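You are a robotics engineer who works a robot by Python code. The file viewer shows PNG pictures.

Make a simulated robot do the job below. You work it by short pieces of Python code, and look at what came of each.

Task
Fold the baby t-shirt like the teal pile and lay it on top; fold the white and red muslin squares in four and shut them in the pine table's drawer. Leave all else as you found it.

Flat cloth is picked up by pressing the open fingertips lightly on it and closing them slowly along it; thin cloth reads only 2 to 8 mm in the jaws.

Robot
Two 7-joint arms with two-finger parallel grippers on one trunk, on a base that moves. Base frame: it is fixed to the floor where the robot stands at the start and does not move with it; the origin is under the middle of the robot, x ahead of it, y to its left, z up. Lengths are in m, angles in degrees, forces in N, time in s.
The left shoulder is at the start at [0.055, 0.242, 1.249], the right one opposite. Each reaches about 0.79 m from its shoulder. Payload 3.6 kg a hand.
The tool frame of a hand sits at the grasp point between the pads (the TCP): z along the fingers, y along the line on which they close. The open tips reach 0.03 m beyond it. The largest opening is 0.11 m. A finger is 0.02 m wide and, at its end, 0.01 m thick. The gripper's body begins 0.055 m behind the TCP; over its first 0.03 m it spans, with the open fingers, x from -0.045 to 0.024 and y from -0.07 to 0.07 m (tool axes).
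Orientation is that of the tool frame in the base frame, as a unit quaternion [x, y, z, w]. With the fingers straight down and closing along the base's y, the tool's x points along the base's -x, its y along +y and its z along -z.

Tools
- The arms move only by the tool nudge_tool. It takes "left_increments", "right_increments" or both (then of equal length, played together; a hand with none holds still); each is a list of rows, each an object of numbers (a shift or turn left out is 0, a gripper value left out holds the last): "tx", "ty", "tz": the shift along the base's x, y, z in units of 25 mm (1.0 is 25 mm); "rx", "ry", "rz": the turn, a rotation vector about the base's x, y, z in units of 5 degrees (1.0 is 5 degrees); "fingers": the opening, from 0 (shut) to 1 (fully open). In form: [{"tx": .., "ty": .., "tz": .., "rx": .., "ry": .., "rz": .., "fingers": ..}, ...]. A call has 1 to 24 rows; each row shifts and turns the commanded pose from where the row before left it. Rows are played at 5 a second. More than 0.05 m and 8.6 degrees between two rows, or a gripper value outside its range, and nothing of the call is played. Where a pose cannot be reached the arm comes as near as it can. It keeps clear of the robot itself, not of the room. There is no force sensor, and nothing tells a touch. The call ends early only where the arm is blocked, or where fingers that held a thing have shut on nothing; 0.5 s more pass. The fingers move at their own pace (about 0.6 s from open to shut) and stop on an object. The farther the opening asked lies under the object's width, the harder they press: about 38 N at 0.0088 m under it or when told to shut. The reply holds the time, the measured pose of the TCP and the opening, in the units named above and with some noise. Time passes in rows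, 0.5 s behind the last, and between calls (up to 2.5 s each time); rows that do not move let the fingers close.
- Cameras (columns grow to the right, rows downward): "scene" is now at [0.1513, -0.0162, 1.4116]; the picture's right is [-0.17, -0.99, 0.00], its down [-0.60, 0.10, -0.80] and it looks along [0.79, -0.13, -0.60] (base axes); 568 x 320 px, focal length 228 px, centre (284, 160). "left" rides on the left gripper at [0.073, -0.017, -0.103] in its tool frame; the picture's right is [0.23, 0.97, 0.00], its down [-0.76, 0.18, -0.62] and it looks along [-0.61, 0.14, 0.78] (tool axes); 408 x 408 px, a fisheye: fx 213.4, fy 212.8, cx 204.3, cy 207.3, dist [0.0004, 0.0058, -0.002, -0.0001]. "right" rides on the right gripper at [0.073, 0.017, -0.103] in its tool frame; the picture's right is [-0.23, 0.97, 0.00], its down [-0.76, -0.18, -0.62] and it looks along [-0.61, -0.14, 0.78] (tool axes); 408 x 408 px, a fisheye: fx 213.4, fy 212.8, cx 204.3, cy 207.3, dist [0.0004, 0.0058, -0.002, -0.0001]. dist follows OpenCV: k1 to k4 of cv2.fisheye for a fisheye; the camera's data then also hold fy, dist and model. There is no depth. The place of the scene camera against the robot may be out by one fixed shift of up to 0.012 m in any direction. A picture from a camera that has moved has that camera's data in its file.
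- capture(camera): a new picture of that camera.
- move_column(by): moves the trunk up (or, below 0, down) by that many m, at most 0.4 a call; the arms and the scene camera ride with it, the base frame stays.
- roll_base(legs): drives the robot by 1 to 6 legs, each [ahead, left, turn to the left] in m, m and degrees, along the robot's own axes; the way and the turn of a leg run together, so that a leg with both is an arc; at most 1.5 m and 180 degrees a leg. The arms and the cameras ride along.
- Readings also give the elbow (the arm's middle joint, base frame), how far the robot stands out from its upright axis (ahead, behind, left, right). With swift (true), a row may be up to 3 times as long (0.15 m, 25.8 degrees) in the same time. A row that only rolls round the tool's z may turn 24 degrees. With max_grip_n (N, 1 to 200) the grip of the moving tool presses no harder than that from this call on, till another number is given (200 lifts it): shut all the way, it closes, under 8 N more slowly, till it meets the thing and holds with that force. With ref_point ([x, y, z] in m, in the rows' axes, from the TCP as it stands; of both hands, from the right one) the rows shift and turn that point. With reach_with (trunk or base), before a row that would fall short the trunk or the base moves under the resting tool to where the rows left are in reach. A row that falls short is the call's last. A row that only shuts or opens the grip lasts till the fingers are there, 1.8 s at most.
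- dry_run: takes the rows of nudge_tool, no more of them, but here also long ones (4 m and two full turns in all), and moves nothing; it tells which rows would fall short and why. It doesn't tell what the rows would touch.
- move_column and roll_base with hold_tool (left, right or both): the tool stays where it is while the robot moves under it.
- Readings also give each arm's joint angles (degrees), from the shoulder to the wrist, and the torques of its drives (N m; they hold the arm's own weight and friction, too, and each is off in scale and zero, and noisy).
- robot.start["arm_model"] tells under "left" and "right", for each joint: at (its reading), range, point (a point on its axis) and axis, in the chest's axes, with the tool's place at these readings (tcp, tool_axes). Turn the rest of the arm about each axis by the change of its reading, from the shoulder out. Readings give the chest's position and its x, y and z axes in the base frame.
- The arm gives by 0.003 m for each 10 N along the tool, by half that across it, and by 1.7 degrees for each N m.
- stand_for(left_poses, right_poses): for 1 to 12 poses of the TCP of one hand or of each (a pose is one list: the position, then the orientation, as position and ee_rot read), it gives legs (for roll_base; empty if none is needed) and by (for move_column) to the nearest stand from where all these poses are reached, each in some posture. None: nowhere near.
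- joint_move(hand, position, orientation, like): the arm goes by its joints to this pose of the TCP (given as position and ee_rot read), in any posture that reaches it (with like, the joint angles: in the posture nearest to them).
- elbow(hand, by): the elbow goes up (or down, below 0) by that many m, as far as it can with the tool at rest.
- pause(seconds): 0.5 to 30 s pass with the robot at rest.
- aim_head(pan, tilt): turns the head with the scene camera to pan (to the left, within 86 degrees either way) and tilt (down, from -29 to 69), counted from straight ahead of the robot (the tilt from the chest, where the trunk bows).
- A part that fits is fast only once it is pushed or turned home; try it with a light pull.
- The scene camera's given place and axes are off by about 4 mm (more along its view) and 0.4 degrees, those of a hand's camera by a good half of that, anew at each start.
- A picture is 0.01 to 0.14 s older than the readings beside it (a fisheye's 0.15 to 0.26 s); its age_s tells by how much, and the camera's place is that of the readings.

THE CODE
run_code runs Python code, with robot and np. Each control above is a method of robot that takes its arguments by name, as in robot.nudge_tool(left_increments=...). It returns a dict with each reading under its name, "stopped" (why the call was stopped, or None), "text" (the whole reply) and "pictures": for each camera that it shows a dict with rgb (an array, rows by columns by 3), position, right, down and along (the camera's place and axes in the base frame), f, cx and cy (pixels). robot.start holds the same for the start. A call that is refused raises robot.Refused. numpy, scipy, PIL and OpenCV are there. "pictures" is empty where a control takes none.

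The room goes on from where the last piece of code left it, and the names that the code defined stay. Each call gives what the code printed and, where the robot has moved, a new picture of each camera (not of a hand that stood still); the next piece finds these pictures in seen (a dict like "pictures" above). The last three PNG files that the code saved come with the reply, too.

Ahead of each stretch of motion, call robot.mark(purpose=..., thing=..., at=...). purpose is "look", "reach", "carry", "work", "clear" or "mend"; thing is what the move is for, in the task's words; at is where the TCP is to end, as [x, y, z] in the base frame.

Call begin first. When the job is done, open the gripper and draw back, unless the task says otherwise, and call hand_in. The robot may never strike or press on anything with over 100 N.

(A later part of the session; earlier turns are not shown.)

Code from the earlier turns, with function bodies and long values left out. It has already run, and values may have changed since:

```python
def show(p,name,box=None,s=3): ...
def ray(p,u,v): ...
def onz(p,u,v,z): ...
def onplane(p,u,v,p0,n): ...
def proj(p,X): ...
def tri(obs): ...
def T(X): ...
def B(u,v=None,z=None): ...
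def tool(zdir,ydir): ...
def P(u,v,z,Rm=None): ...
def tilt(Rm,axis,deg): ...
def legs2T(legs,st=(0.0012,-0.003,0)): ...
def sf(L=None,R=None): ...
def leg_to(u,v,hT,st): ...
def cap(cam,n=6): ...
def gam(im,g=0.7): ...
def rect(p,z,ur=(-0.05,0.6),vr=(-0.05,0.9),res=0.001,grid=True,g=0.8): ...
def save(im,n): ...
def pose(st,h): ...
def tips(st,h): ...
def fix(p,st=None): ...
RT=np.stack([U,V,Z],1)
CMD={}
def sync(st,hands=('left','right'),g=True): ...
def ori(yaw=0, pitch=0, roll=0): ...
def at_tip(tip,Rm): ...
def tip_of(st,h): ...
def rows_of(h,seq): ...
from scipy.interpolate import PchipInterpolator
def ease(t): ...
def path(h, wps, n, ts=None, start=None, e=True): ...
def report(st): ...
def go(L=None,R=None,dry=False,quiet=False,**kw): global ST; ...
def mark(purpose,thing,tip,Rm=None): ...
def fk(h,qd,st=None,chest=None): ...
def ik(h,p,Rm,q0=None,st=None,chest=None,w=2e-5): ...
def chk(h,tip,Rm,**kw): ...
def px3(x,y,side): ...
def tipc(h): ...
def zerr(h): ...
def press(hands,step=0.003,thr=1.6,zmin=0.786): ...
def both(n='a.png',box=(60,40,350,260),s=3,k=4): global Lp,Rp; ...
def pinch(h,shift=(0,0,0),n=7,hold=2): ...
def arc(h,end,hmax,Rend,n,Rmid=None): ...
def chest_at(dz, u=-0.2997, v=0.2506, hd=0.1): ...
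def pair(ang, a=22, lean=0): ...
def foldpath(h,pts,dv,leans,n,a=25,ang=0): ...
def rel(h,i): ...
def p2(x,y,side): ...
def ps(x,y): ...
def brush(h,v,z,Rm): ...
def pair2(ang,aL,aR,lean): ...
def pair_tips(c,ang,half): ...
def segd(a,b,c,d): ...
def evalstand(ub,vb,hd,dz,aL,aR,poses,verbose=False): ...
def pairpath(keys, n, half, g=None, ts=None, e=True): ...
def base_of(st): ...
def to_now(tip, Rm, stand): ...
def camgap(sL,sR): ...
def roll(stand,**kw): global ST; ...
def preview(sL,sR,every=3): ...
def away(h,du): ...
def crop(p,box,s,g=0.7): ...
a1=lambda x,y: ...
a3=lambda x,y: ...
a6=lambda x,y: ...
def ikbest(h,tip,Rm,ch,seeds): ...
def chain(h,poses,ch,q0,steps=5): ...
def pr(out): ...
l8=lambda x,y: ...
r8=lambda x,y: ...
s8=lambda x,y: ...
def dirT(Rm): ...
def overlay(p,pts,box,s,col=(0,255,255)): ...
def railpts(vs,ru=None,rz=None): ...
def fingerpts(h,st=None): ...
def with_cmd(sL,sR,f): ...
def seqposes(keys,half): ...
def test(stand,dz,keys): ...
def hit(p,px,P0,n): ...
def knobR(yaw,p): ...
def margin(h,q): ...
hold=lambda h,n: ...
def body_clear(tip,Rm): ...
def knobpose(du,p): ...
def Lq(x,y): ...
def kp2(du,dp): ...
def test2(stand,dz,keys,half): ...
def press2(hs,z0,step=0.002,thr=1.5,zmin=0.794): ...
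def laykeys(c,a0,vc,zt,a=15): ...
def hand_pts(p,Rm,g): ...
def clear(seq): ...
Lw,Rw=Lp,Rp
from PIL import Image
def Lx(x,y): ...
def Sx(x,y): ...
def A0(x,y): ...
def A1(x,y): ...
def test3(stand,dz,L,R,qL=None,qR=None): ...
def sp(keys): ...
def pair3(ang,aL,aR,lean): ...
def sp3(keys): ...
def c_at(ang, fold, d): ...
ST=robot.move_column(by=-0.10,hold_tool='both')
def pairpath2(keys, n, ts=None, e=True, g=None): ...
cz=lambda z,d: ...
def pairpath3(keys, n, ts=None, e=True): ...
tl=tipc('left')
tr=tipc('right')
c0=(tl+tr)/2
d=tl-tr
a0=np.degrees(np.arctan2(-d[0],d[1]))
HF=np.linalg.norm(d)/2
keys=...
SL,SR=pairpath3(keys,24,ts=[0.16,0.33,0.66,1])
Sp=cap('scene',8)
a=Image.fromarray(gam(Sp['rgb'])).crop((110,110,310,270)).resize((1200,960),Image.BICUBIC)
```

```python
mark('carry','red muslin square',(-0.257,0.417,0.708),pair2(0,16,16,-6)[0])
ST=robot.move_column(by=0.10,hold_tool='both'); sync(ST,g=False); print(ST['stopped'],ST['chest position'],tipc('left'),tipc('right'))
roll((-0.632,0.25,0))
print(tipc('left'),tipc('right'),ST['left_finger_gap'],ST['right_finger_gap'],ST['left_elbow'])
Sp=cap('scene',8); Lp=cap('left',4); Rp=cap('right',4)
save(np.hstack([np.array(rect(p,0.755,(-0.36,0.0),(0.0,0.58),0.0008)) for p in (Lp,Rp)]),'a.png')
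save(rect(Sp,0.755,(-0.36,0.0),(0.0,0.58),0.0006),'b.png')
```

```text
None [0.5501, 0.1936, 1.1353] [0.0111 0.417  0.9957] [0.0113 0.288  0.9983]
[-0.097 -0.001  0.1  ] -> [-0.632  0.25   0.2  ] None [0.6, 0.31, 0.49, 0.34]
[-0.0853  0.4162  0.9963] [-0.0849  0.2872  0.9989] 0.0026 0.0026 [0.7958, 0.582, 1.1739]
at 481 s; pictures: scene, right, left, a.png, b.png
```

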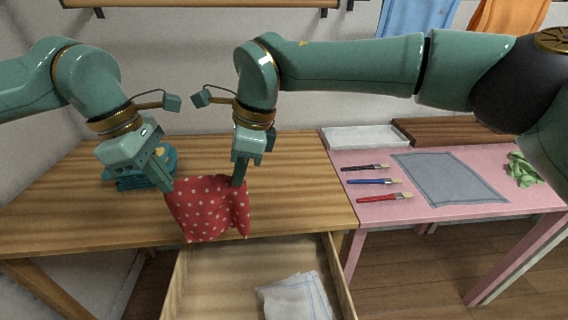

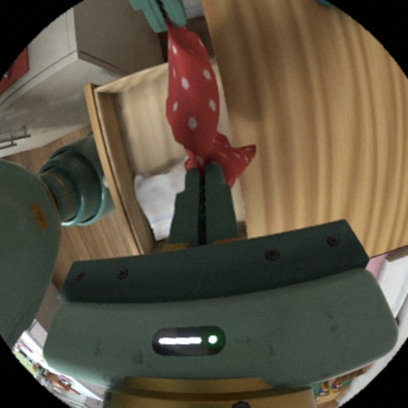

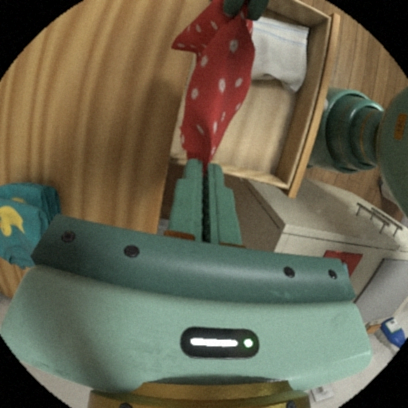

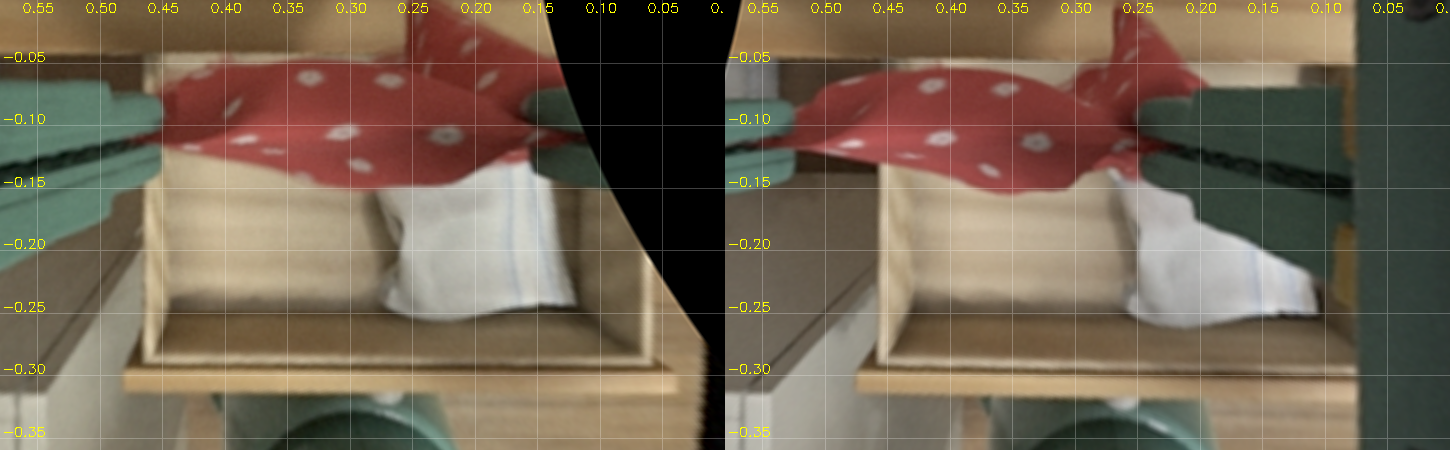

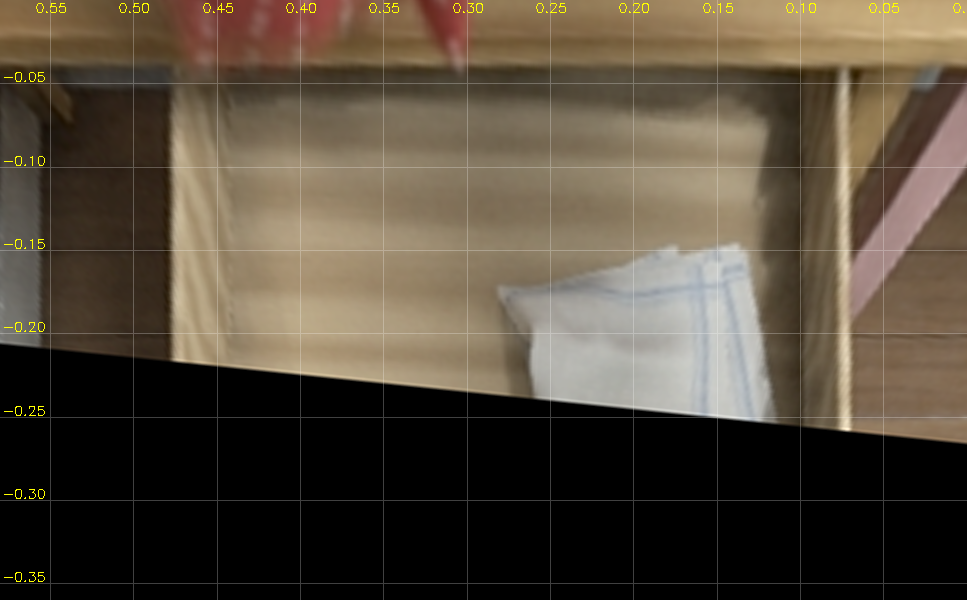

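```python
sync(ST,g=False); CMD['left'][2]=0.0; CMD['right'][2]=0.0
tl=tipc('left'); tr=tipc('right'); c0=(tl+tr)/2; HF=0.0647; vc=0.3555
Kd=[(-0.097,0.955,8),(-0.097,0.90,18),(-0.064,0.855,24)]
keys=[(c0,0,16,16,0,HF,0,0)]+[((u,vc,z),0,16,16,ln,HF,0,0) for u,z,ln in Kd]
SL,SR=pairpath3(keys,14)
print(clear(SL),clear(SR)); go(SL,SR,dry=True)
Kd2=[(-0.075,0.844,24),(-0.11,0.836,23),(-0.165,0.812,17),(-0.213,0.768,8),(-0.244,0.73,-1),(-0.257,0.706,-6)]
def second():
    keys=[((tipc('left')+tipc('right'))/2,0,16,16,24,HF,0,0)]+[((u,vc,z),0,16,16,ln,HF,0,0) for u,z,ln in Kd2]
    return pairpath3(keys,24)
SL2,SR2=with_cmd(SL,SR,second)
print(clear(SL2),clear(SR2))
qLn=np.array(ST['left_joint angles']); qRn=np.array(ST['right_joint angles'])
test3((-0.632,0.25,0),-0.12,*sp([((u,vc,z),0,16,16,ln,HF) for u,z,ln in Kd+Kd2]))
```

```text
{} {}
dry: every row is in reach | max step [(15, np.float64(2.8)), (15, np.float64(2.8))]
{'frontpanel': (0.013, 23), 'frontwall': (0.01, 23), 'lwall': (0.004, 23), 'floor': (0.014, 23)} {'frontpanel': (0.013, 23), 'frontwall': (0.01, 23), 'floor': (0.014, 23)}
== stand (-0.632, 0.25, 0) -0.12
  L e  0 [ 105   48  -89  103 -110   91  -63] [-0.31  0.7   1.14] [-0.13  0.48  1.16] | R e  0 [ 119   12 -107   87  -94   72  -39] [-0.24 -0.03  1.21] [-0.13  0.23  1.16] d 0.25
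  L e  0 [  97   52  -90  113 -123   77  -52] [-0.33  0.72  1.11] [-0.16  0.48  1.1 ] | R e  0 [ 115   12 -112   97 -112   61  -20] [-0.24 -0.03  1.19] [-0.16  0.23  1.1 ] d 0.25
  L e  0 [  91   50  -91  108 -131   67  -49] [-0.32  0.71  1.09] [-0.15  0.48  1.05] | R e  0 [ 110   10 -116   92 -122   55  -15] [-0.23 -0.02  1.16] [-0.15  0.23  1.05] d 0.25
  L e  0 [  89   51  -92  110 -133   67  -47] [-0.33  0.71  1.08] [-0.16  0.48  1.04] | R e  0 [ 109   10 -116   94 -126   55  -12] [-0.23 -0.02  1.16] [-0.16  0.23  1.04] d 0.25
  L e  0 [  88   54  -93  117 -137   68  -42] [-0.34  0.72  1.08] [-0.19  0.48  1.03] | R e  0 [ 109   11 -117  101 -131   57   -5] [-0.23 -0.03  1.16] [-0.19  0.23  1.03] d 0.25
  L e  0 [  85   57  -95  124 -137   70  -39] [-0.35  0.73  1.07] [-0.23  0.48  1.01] | R e  0 [ 107   11 -117  107 -132   59    0] [-0.23 -0.03  1.14] [-0.23  0.23  1.01] d 0.25
  L e  0 [  81   56  -97  124 -135   69  -39] [-0.36  0.73  1.06] [-0.24  0.48  0.98] | R e  0 [ 101   11 -118  107 -128   57    0] [-0.23 -0.03  1.11] [-0.24  0.23  0.98] d 0.25
  L e  0 [  77   54  -99  119 -128   68  -42] [-0.36  0.73  1.04] [-0.24  0.48  0.94] | R e  0 [  95   10 -118  103 -120   55   -6] [-0.23 -0.02  1.08] [-0.24  0.23  0.94] d 0.25
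  L e  0 [  75   52 -100  115 -124   68  -45] [-0.35  0.72  1.03] [-0.23  0.48  0.92] | R e  0 [  91   10 -119   99 -115   54  -11] [-0.24 -0.02  1.06] [-0.23  0.23  0.92] d 0.25
at 482 s; pictures: scene
```

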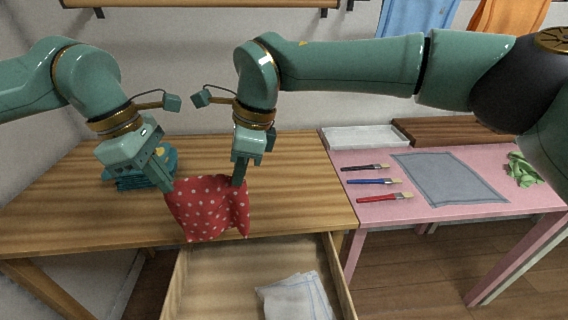

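```python
vc=0.3495; AL,AR=13.5,18.5
keys=[(c0,0,16,16,0,HF,0,0)]+[((u,vc+0.003,z),0,AL,AR,ln,HF,0,0) for u,z,ln in Kd]
SL,SR=pairpath3(keys,14)
def second():
    keys=[((tipc('left')+tipc('right'))/2,0,AL,AR,24,HF,0,0)]+[((u,vc,z),0,AL,AR,ln,HF,0,0) for u,z,ln in Kd2]
    return pairpath3(keys,24)
SL2,SR2=with_cmd(SL,SR,second)
print(clear(SL),clear(SR),clear(SL2),clear(SR2)); go(SL,SR,dry=True)
mark('carry','red muslin square',(-0.257,vc+HF,0.706),pair2(0,AL,AR,-6)[0])
go(SL,SR)
both('a.png',box=(60,0,350,230),s=2,k=6); Sp=cap('scene',8)
a=Image.fromarray(gam(Sp['rgb'])).crop((130,200,350,320)).resize((1320,720),Image.BICUBIC); a.save('s.png')
```

```text
{} {} {'frontpanel': (0.015, 23), 'frontwall': (0.01, 23), 'lwall': (0.012, 23), 'floor': (0.015, 23)} {'frontpanel': (0.011, 23), 'frontwall': (0.01, 23), 'floor': (0.014, 23)}
dry: every row is in reach | max step [(15, np.float64(2.8)), (15, np.float64(2.8))]
left tip [-0.0646  0.4171  0.855 ] err [-0.5676 -0.0248 -0.0491] ang 0.2 gap 0.0026 elbow [-0.3132  0.7063  1.0917]
    q [91.9, 48.4, -92.9, 109.1, -134.3, 69.8, -45.6] tau [13.95, 2.03, 6.63, 0.94, -0.34, -0.3, 0.05]
right tip [-0.0648  0.288   0.8551] err [-0.825   0.0149  0.0099] ang 0.3 gap 0.0026 elbow [-0.2295 -0.0347  1.1629]
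    q [109.6, 12.9, -116.1, 94.9, -124.1, 51.6, -12.8] tau [15.79, 1.07, 7.15, -1.47, -0.31, -0.19, -0.18]
t 485.3 chest [-0.5575  0.2502  1.1353] stopped: None
at 487 s; pictures: scene, right, left, a.png, s.png
```

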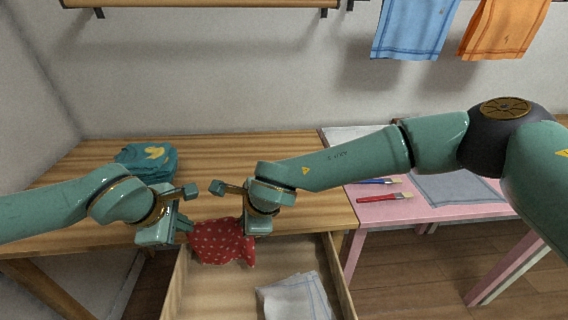

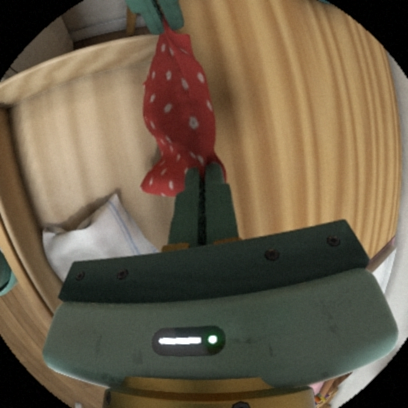

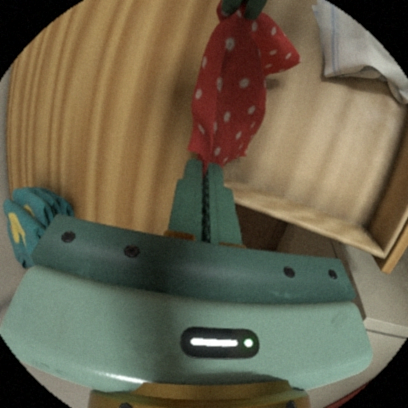

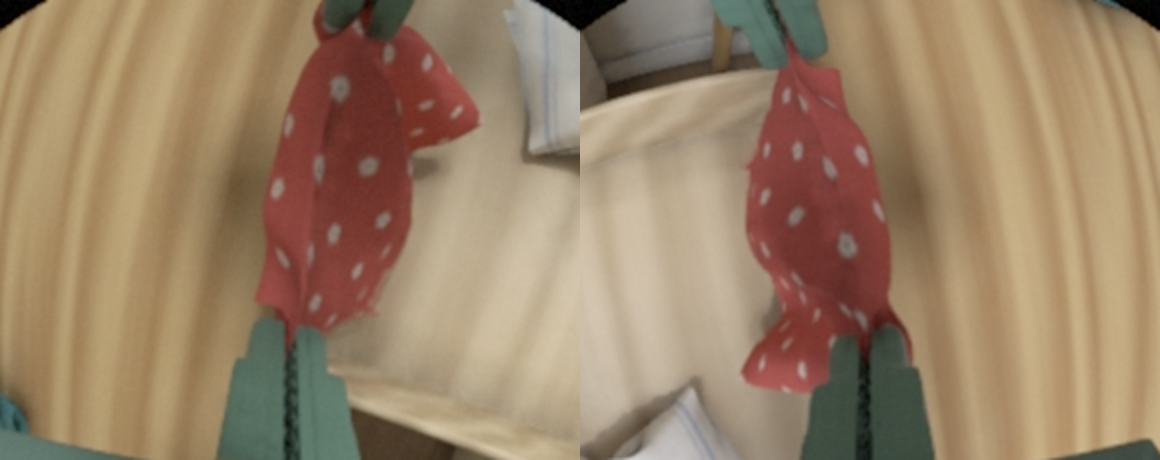

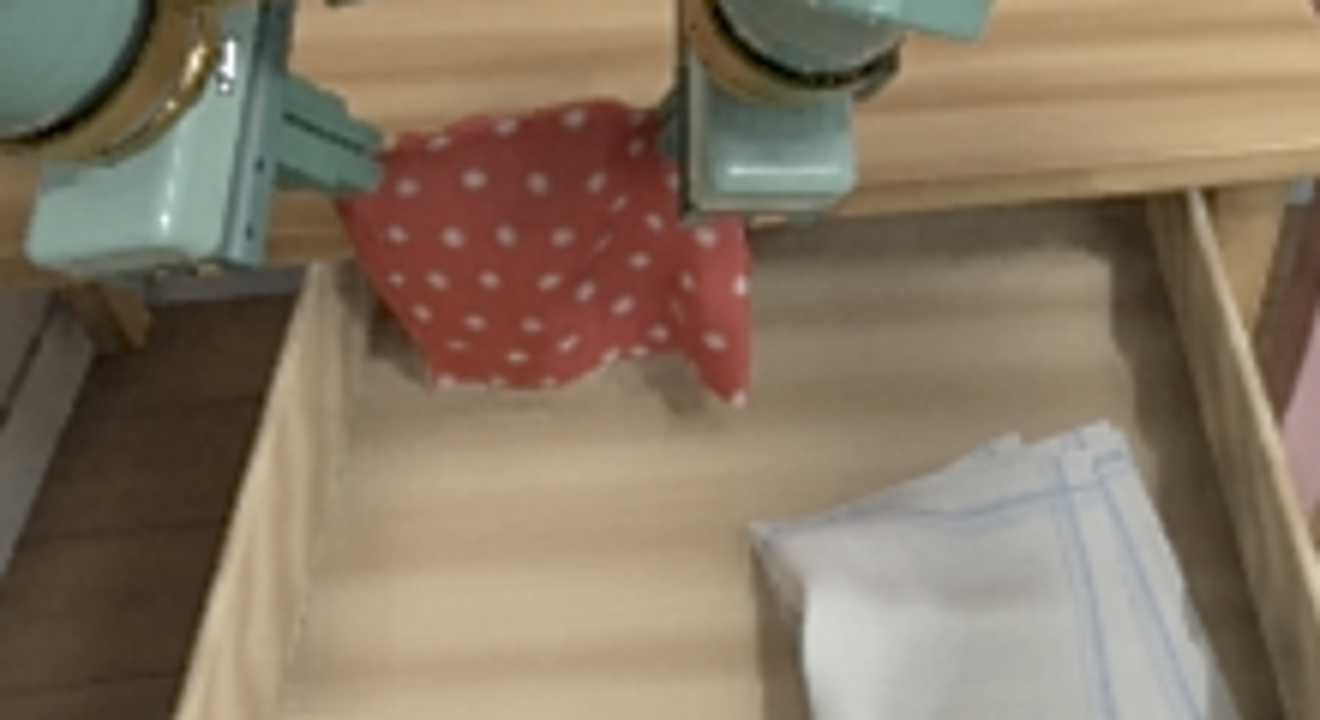

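```python
sync(ST,g=False); CMD['left'][2]=0.0; CMD['right'][2]=0.0
keys=[((tipc('left')+tipc('right'))/2,0,AL,AR,24,HF,0,0)]+[((u,vc+dv,z),0,AL,AR,ln,HF,0,0) for (u,z,ln),dv in zip([(-0.072,0.842,24),(-0.11,0.834,23),(-0.165,0.812,17),(-0.213,0.770,8)],(0.003,0.003,0.003,0.002))]
SL,SR=pairpath3(keys,17); print(clear(SL),clear(SR)); go(SL,SR,dry=True)
go(SL,SR)
both('a.png',box=(40,0,370,250),s=2,k=6); Sp=cap('scene',8)
a=Image.fromarray(gam(Sp['rgb'])).crop((130,200,350,320)).resize((1320,720),Image.BICUBIC); a.save('s.png')
```

```text
{'lwall': (0.028, 16)} {}
dry: every row is in reach | max step [(13, np.float64(1.7)), (13, np.float64(1.7))]
left tip [-0.2131  0.4162  0.77  ] err [-0.0528 -0.2235  0.1128] ang 0.5 gap 0.0026 elbow [-0.3434  0.7262  1.0611]
    q [82.6, 53.6, -99.3, 124.3, -138.3, 73.1, -35.2] tau [11.75, 2.48, 5.63, 2.06, -0.15, -0.17, 0.04]
right tip [-0.2129  0.2867  0.7694] err [ 0.1592 -0.0304 -0.5728] ang 0.2 gap 0.0026 elbow [-0.2299 -0.0391  1.112 ]
    q [100.3, 13.4, -118.9, 109.6, -130.6, 54.6, 1.7] tau [13.36, 0.99, 6.86, 0.08, -0.05, -0.14, -0.19]
t 490.6 chest [-0.5577  0.2503  1.1358] stopped: None
at 491 s; pictures: scene, right, left, a.png, s.png
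```

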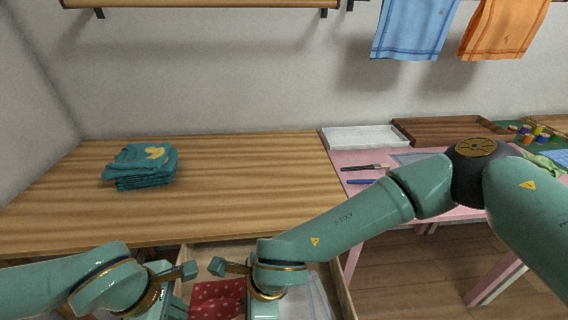

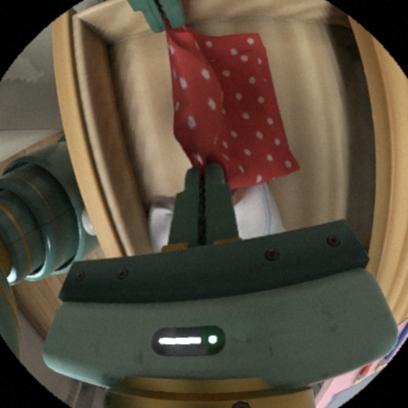

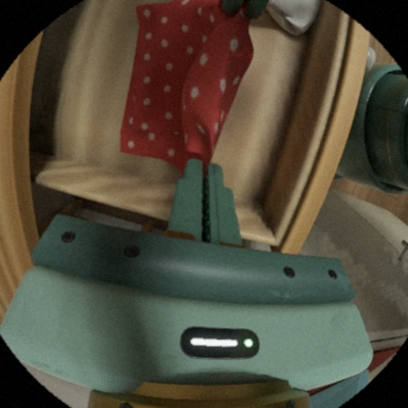

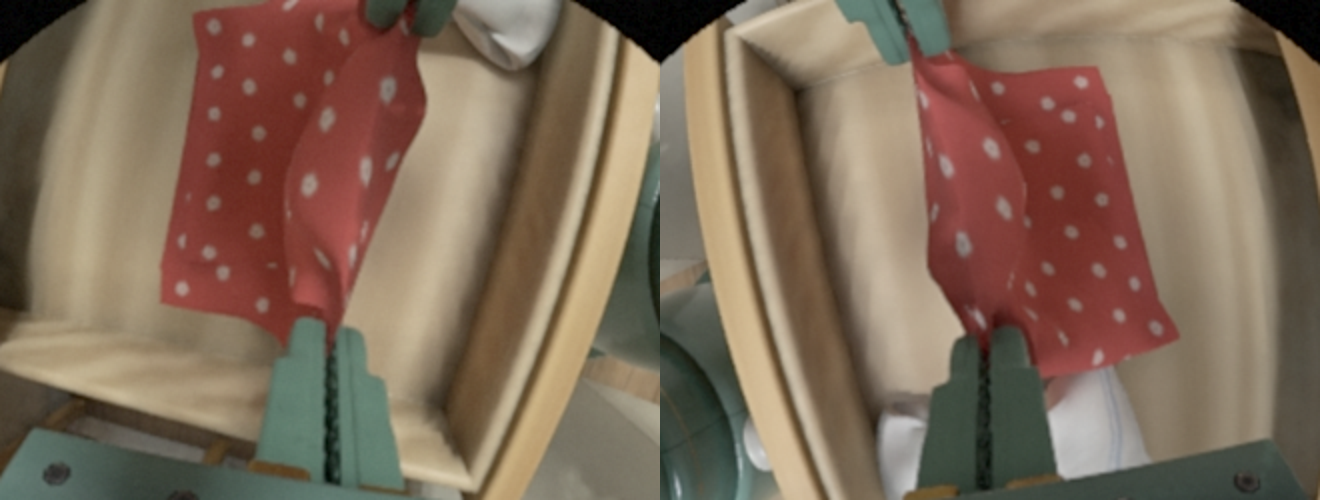

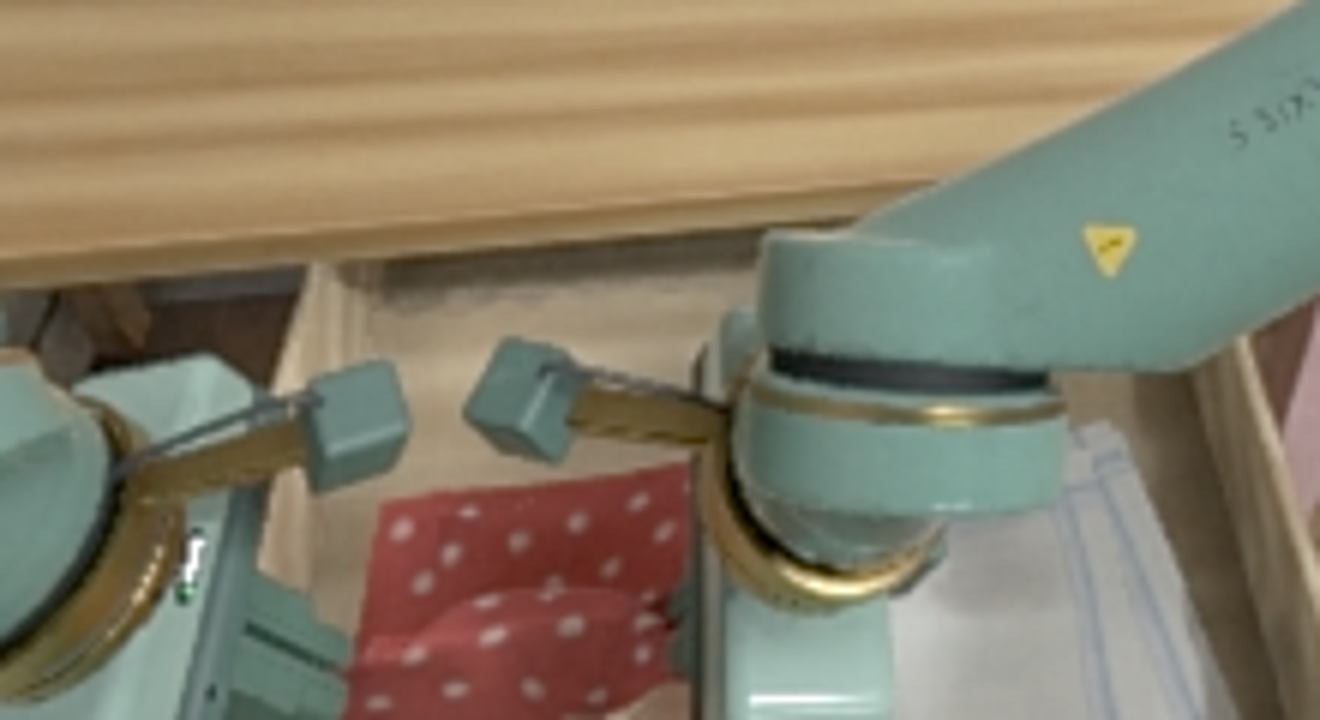

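```python
keys=[((tipc('left')+tipc('right'))/2,0,AL,AR,8,HF,0,0)]+[((u,vc+dv,z),0,AL,AR,ln,HF,0,0) for (u,z,ln),dv in zip([(-0.244,0.735,-1),(-0.256,0.709,-6)],(0.001,0.0))]
SL,SR=pairpath3(keys,10); print(clear(SL),clear(SR)); go(SL,SR,dry=True)
go(SL,SR)
both('a.png',box=(40,0,370,250),s=2,k=6)
save(np.hstack([np.array(rect(p,0.695,(-0.30,-0.05),(0.2,0.48),0.0004)) for p in (Lp,Rp)]),'b.png'); print(zerr('left'),zerr('right'))
```

```text
{'frontpanel': (0.018, 9), 'frontwall': (0.011, 9), 'lwall': (0.013, 8), 'floor': (0.018, 9)} {'frontpanel': (0.014, 9), 'frontwall': (0.011, 9), 'floor': (0.017, 9)}
dry: every row is in reach | max step [(9, np.float64(1.8)), (9, np.float64(1.8))]
left tip [-0.2556  0.4141  0.7093] err [ 0.3742 -0.0788  0.2887] ang 0.2 gap 0.0026 elbow [-0.341   0.7125  1.0301]
    q [75.9, 49.9, -100.9, 115.4, -127.8, 70.7, -41.1] tau [11.01, 2.5, 5.12, 2.6, 0.05, -0.2, 0.06]
right tip [-0.2555  0.2841  0.7086] err [ 0.4977 -0.6473 -0.3939] ang 0.1 gap 0.0026 elbow [-0.2356 -0.0347  1.064 ]
    q [91.5, 12.6, -120.1, 101.4, -115.1, 49.1, -9.6] tau [12.62, -0.06, 6.18, 1.0, 0.17, -0.12, -0.15]
t 492.9 chest [-0.5575  0.2501  1.1351] stopped: None
0.2887047130101239 -0.39385916994716386
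at 493 s; pictures: scene, right, left, a.png, b.png
```

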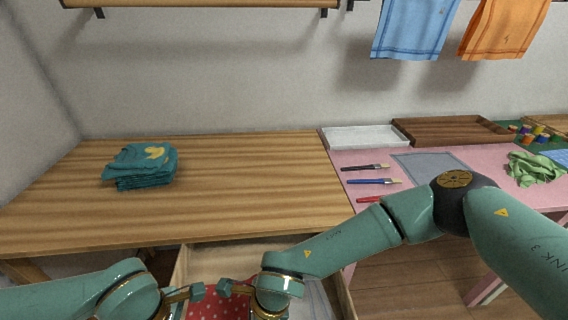

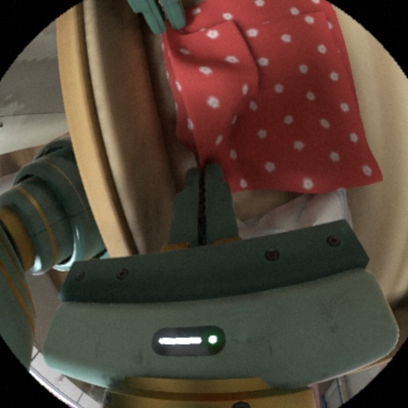

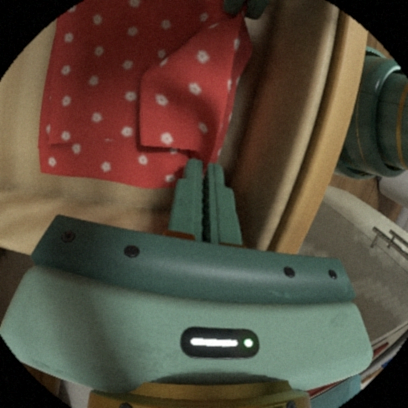

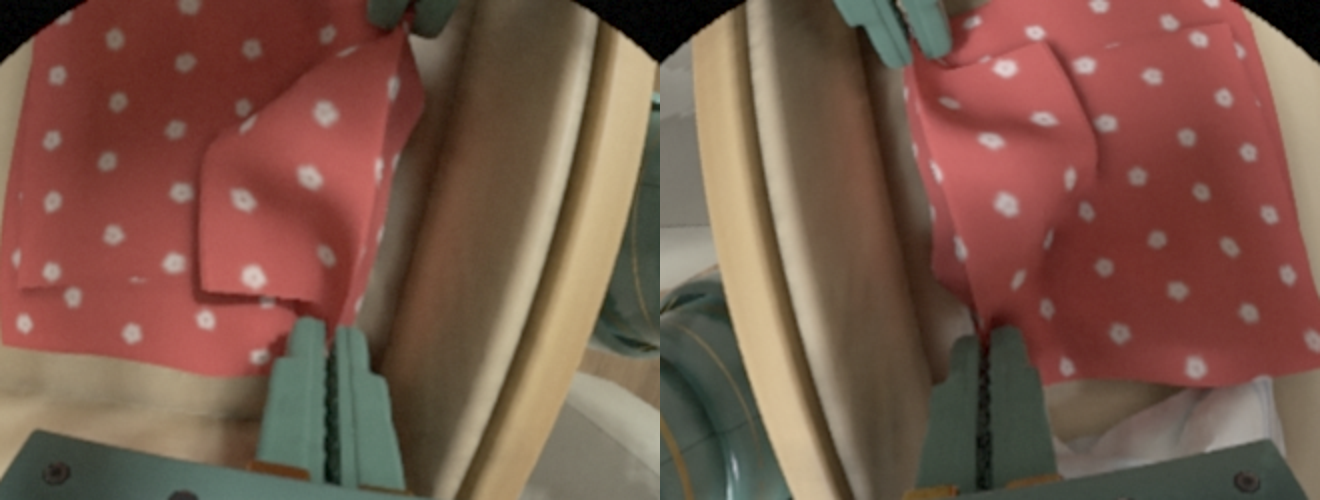

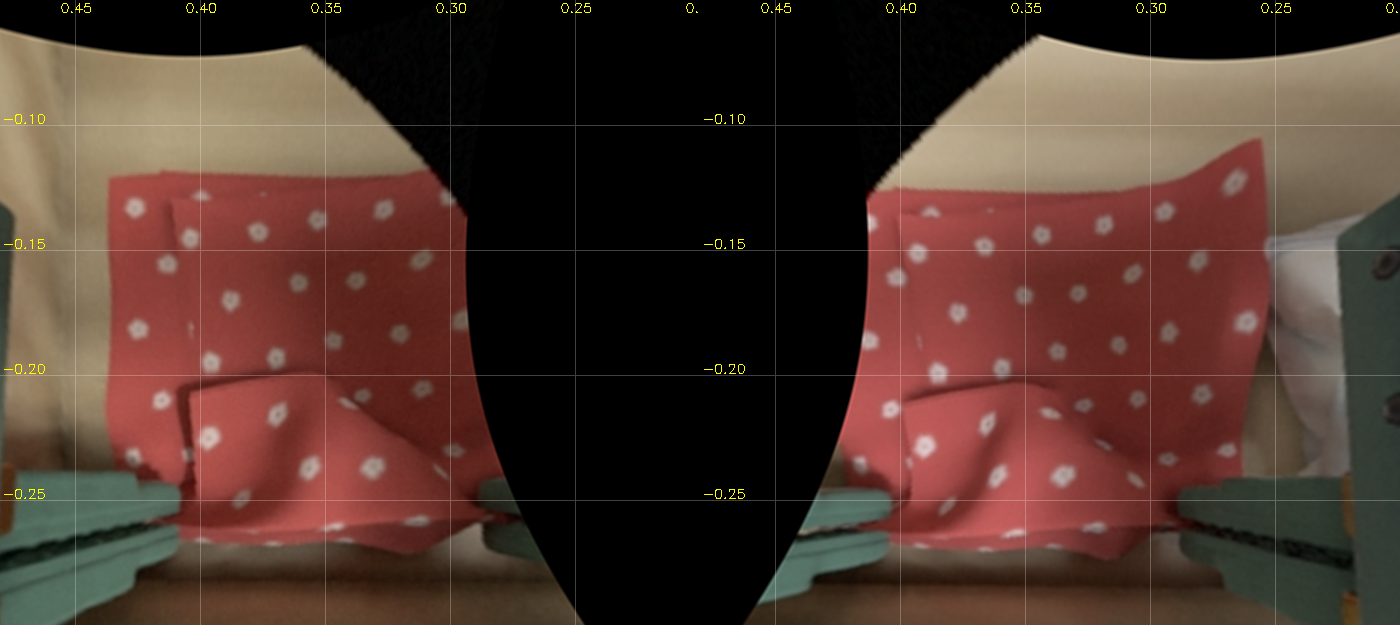

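```python
tl=tipc('left'); tr=tipc('right')
RLr,RRr=pair2(0,AL,AR,-11)
def rel(h,t,Rm):
    s=path(h,[(t+[-0.003,0,-0.003],Rm,None)],2)
    s+=path(h,[(t+[-0.003,0,-0.003],Rm,0.11)],2,start=s[-1]); s+=[s[-1]]
    s+=path(h,[(t+[-0.004,0,0.03],Rm,0.11),(t+[0.003,0,0.075],Rm,0.11)],8,start=s[-1])
    return s
SL=rel('left',tl,RLr); SR=rel('right',tr,RRr)
print(clear(SL),clear(SR)); go(SL,SR,dry=True)
mark('clear','red muslin square',tl+[0.003,0,0.075],RLr)
go(SL,SR)
both('a.png',box=(40,0,370,250),s=2,k=6)
save(np.hstack([np.array(rect(p,0.695,(-0.30,-0.05),(0.05,0.48),0.0005)) for p in (Lp,Rp)]),'b.png')
```

```text
{'frontpanel': (0.011, 7), 'frontwall': (0.004, 7), 'lwall': (0.011, 4), 'floor': (0.013, 4)} {'frontpanel': (0.011, 8), 'frontwall': (0.004, 7), 'floor': (0.012, 4)}
dry: every row is in reach | max step [(13, np.float64(2.5)), (13, np.float64(2.5))]
left tip [-0.2527  0.4145  0.7839] err [ 0.3123  0.1282 -0.0351] ang 0.4 gap 0.0115 elbow [-0.3308  0.7185  1.0701]
    q [86.2, 51.4, -98.9, 119.2, -116.6, 81.0, -46.0] tau [11.12, 1.26, 5.8, 1.4, 0.24, -0.14, -0.06]
right tip [-0.253   0.2852  0.7837] err [-0.0791  0.469  -0.227 ] ang 0.3 gap 0.0118 elbow [-0.2309 -0.0494  1.1061]
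    q [99.0, 15.5, -114.0, 105.6, -102.0, 56.6, -17.6] tau [12.84, -0.52, 7.0, 0.17, 0.21, -0.07, -0.19]
t 496.2 chest [-0.5573  0.2502  1.1347] stopped: None
at 496 s; pictures: scene, right, left, a.png, b.png
```

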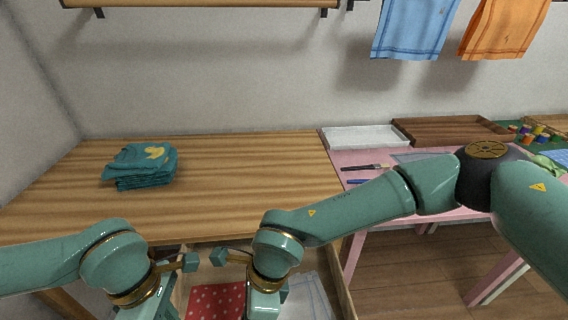

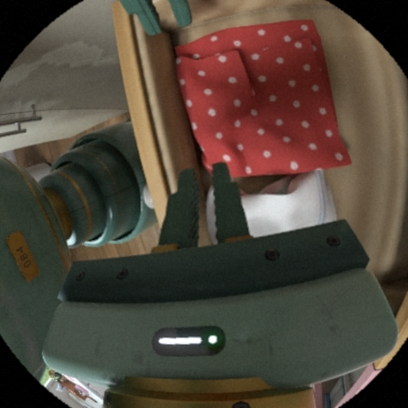

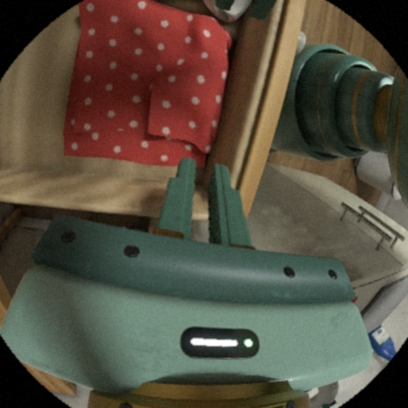

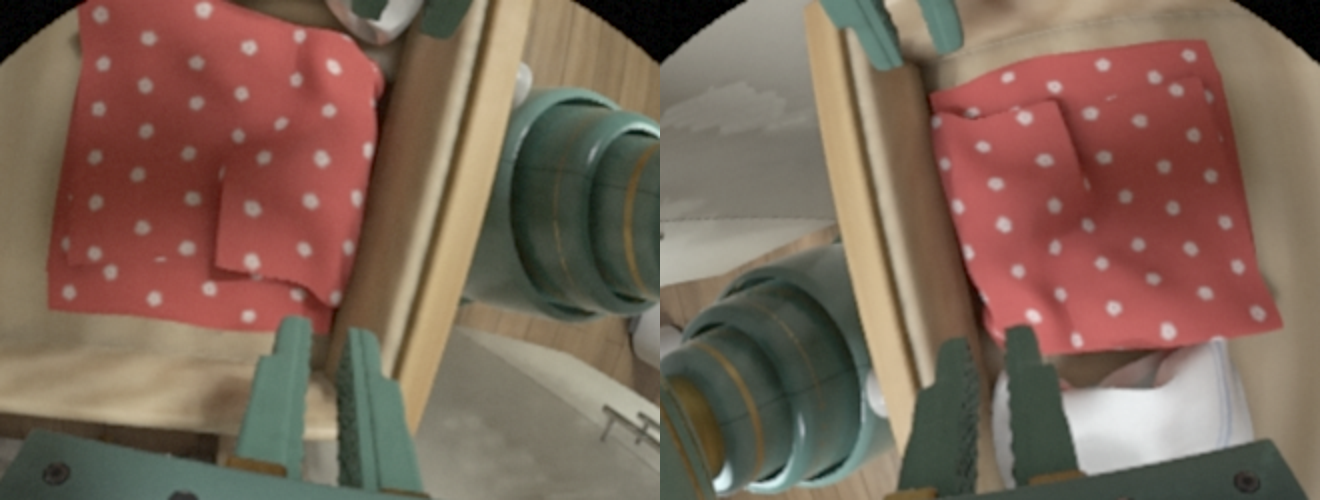

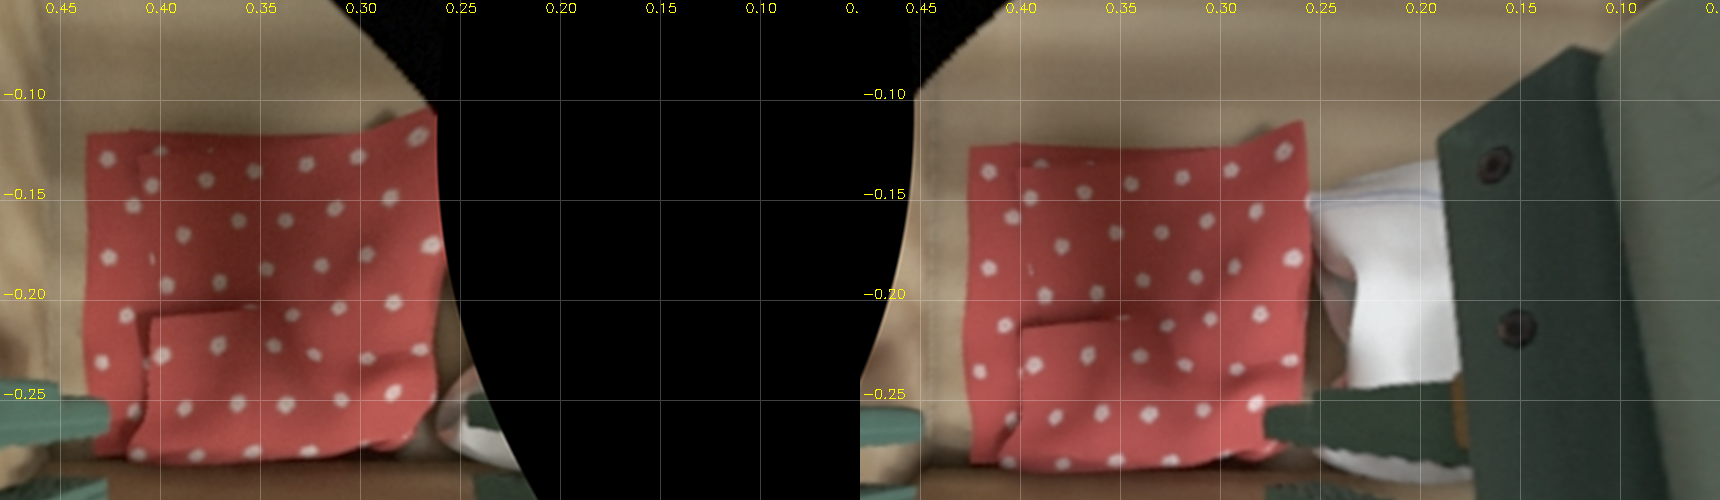

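```python
Lr=Lp; Rr_=Rp
robot.mark(purpose='look',thing='muslin squares in the drawer',at=[float(x) for x in ST['right_position']])
ST=robot.aim_head(pan=-4,tilt=55); sync(ST,g=False)
Sp=cap('scene',10)
Image.fromarray(gam(Sp['rgb'])).crop((130,120,400,320)).resize((1350,1000),Image.BICUBIC).save('s.png')
```

```text
at 497 s; pictures: scene, s.png
```

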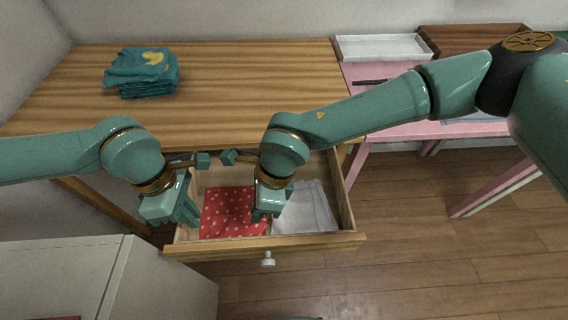

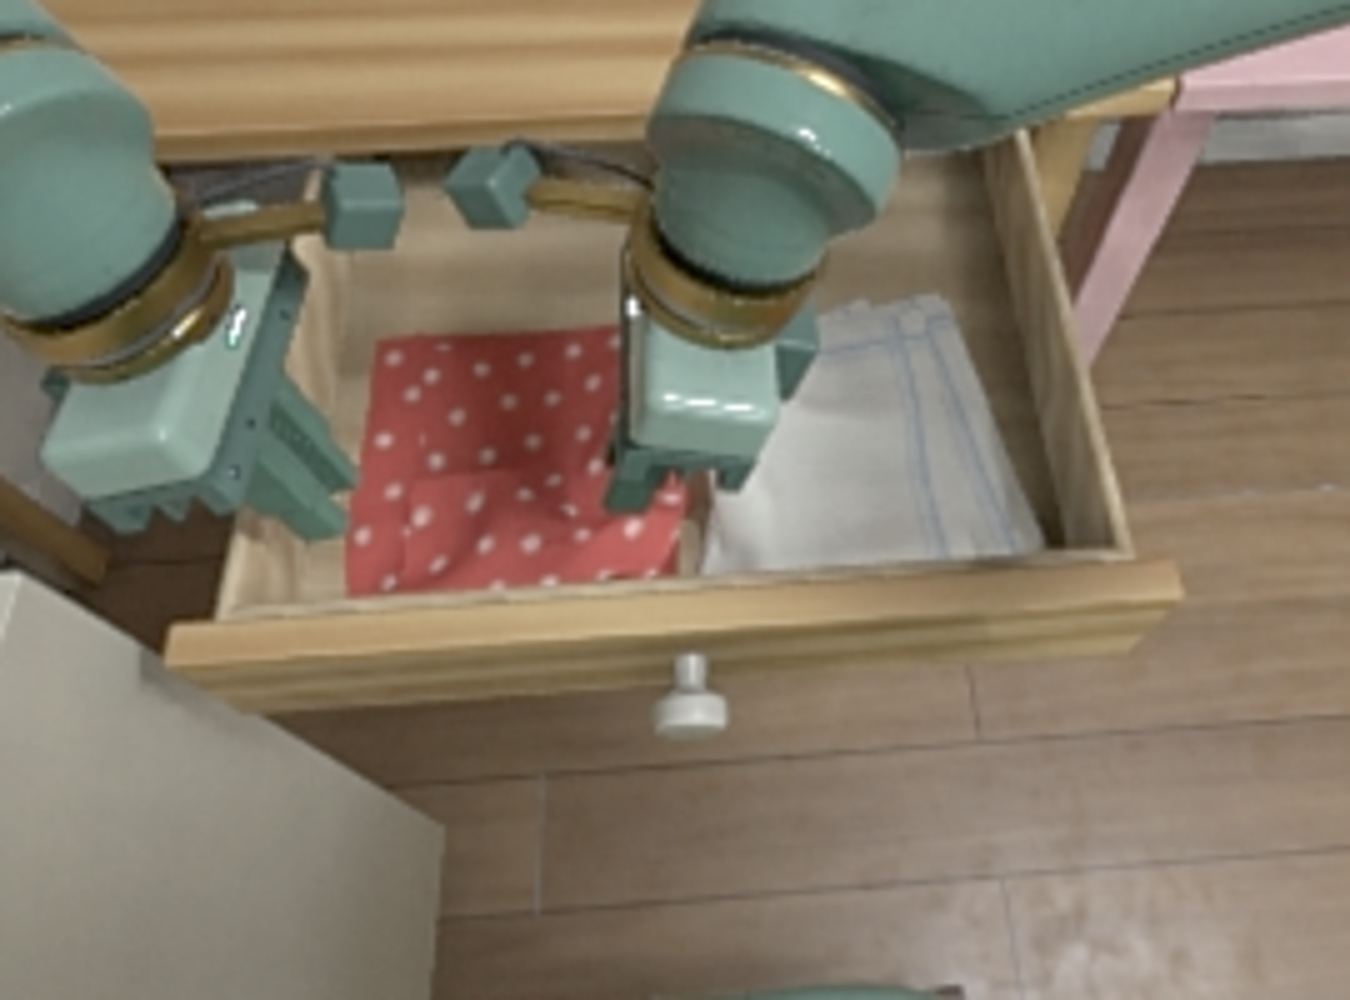

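```python
Rp=cap('right',10); Lp=cap('left',10)
a=Image.fromarray(gam(Rp['rgb'])).crop((190,140,370,260)).resize((1080,720),Image.BICUBIC)
b=Image.fromarray(gam(Lp['rgb'])).crop((170,0,290,60)).resize((1080,540),Image.BICUBIC)
save(np.vstack([np.array(a),np.array(b)]),'a.png')
print(T(Rp['position']),T(Lp['position']),T(Sp['position']))
ims=[]
for k in ['Lw','Rw','Lw2','Rw2']:
    ims.append(globals()[k]['rgb']); print(k,T(globals()[k]['position']))
save(np.hstack(ims),'b.png')
```

```text
[-0.2085  0.3123  0.9278] [-0.2091  0.3737  0.9238] [-0.4472  0.2449  1.2656]
Lw [-0.1994  0.2293  0.967 ]
Rw [-0.1988  0.1599  0.9678]
Lw2 [0.0634 0.2829 1.0347]
Rw2 [0.0658 0.1951 1.0329]
at 497 s; pictures: a.png, b.png
```

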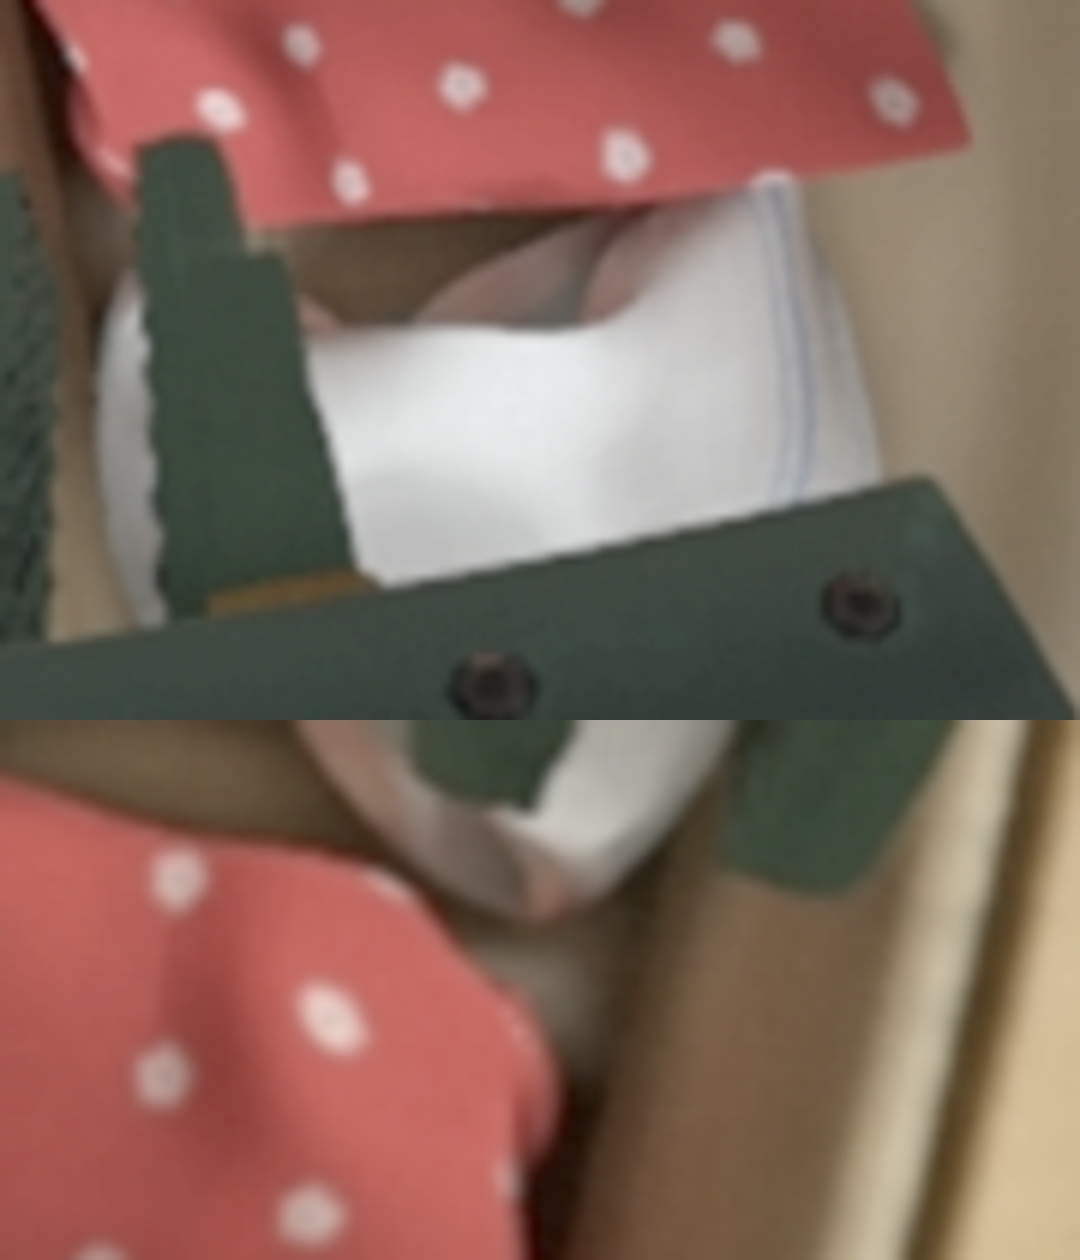

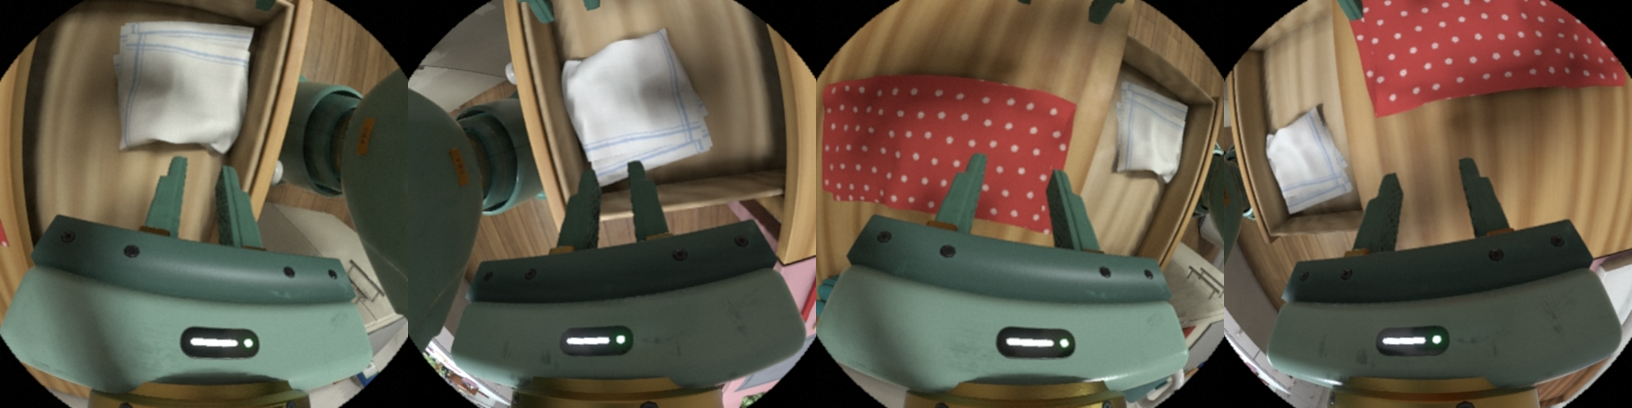

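```python
Image.fromarray(gam(Lw['rgb'])).crop((100,10,280,170)).resize((1080,960),Image.BICUBIC).save('a.png')
for z in (0.70,0.71,0.72,0.73,0.74):
    print(z,'Rp',np.round(T(onz(Rp,190+500/6,140+328/6,z)),3),np.round(T(onz(Rp,190+380/6,140+326/6,z)),3),'Lw',np.round(T(onz(Lw,180,142,z)),3),np.round(T(onz(Lw,200,143,z)),3),'Rw',np.round(T(onz(Rw,205,42,z)),3))
```

```text
0.7 Rp [-0.206  0.234  0.7  ] [-0.228  0.238  0.7  ] Lw [-0.211  0.257  0.7  ] [-0.236  0.254  0.7  ] Rw [-0.21   0.265  0.7  ]
0.71 Rp [-0.206  0.238  0.71 ] [-0.227  0.241  0.71 ] Lw [-0.211  0.256  0.71 ] [-0.235  0.253  0.71 ] Rw [-0.21   0.261  0.71 ]
0.72 Rp [-0.206  0.241  0.72 ] [-0.226  0.244  0.72 ] Lw [-0.21   0.255  0.72 ] [-0.233  0.252  0.72 ] Rw [-0.209  0.257  0.72 ]
0.73 Rp [-0.206  0.245  0.73 ] [-0.225  0.247  0.73 ] Lw [-0.21   0.254  0.73 ] [-0.232  0.251  0.73 ] Rw [-0.209  0.253  0.73 ]
0.74 Rp [-0.206  0.248  0.74 ] [-0.225  0.251  0.74 ] Lw [-0.209  0.253  0.74 ] [-0.23  0.25  0.74] Rw [-0.209  0.249  0.74 ]
at 497 s; pictures: a.png
```

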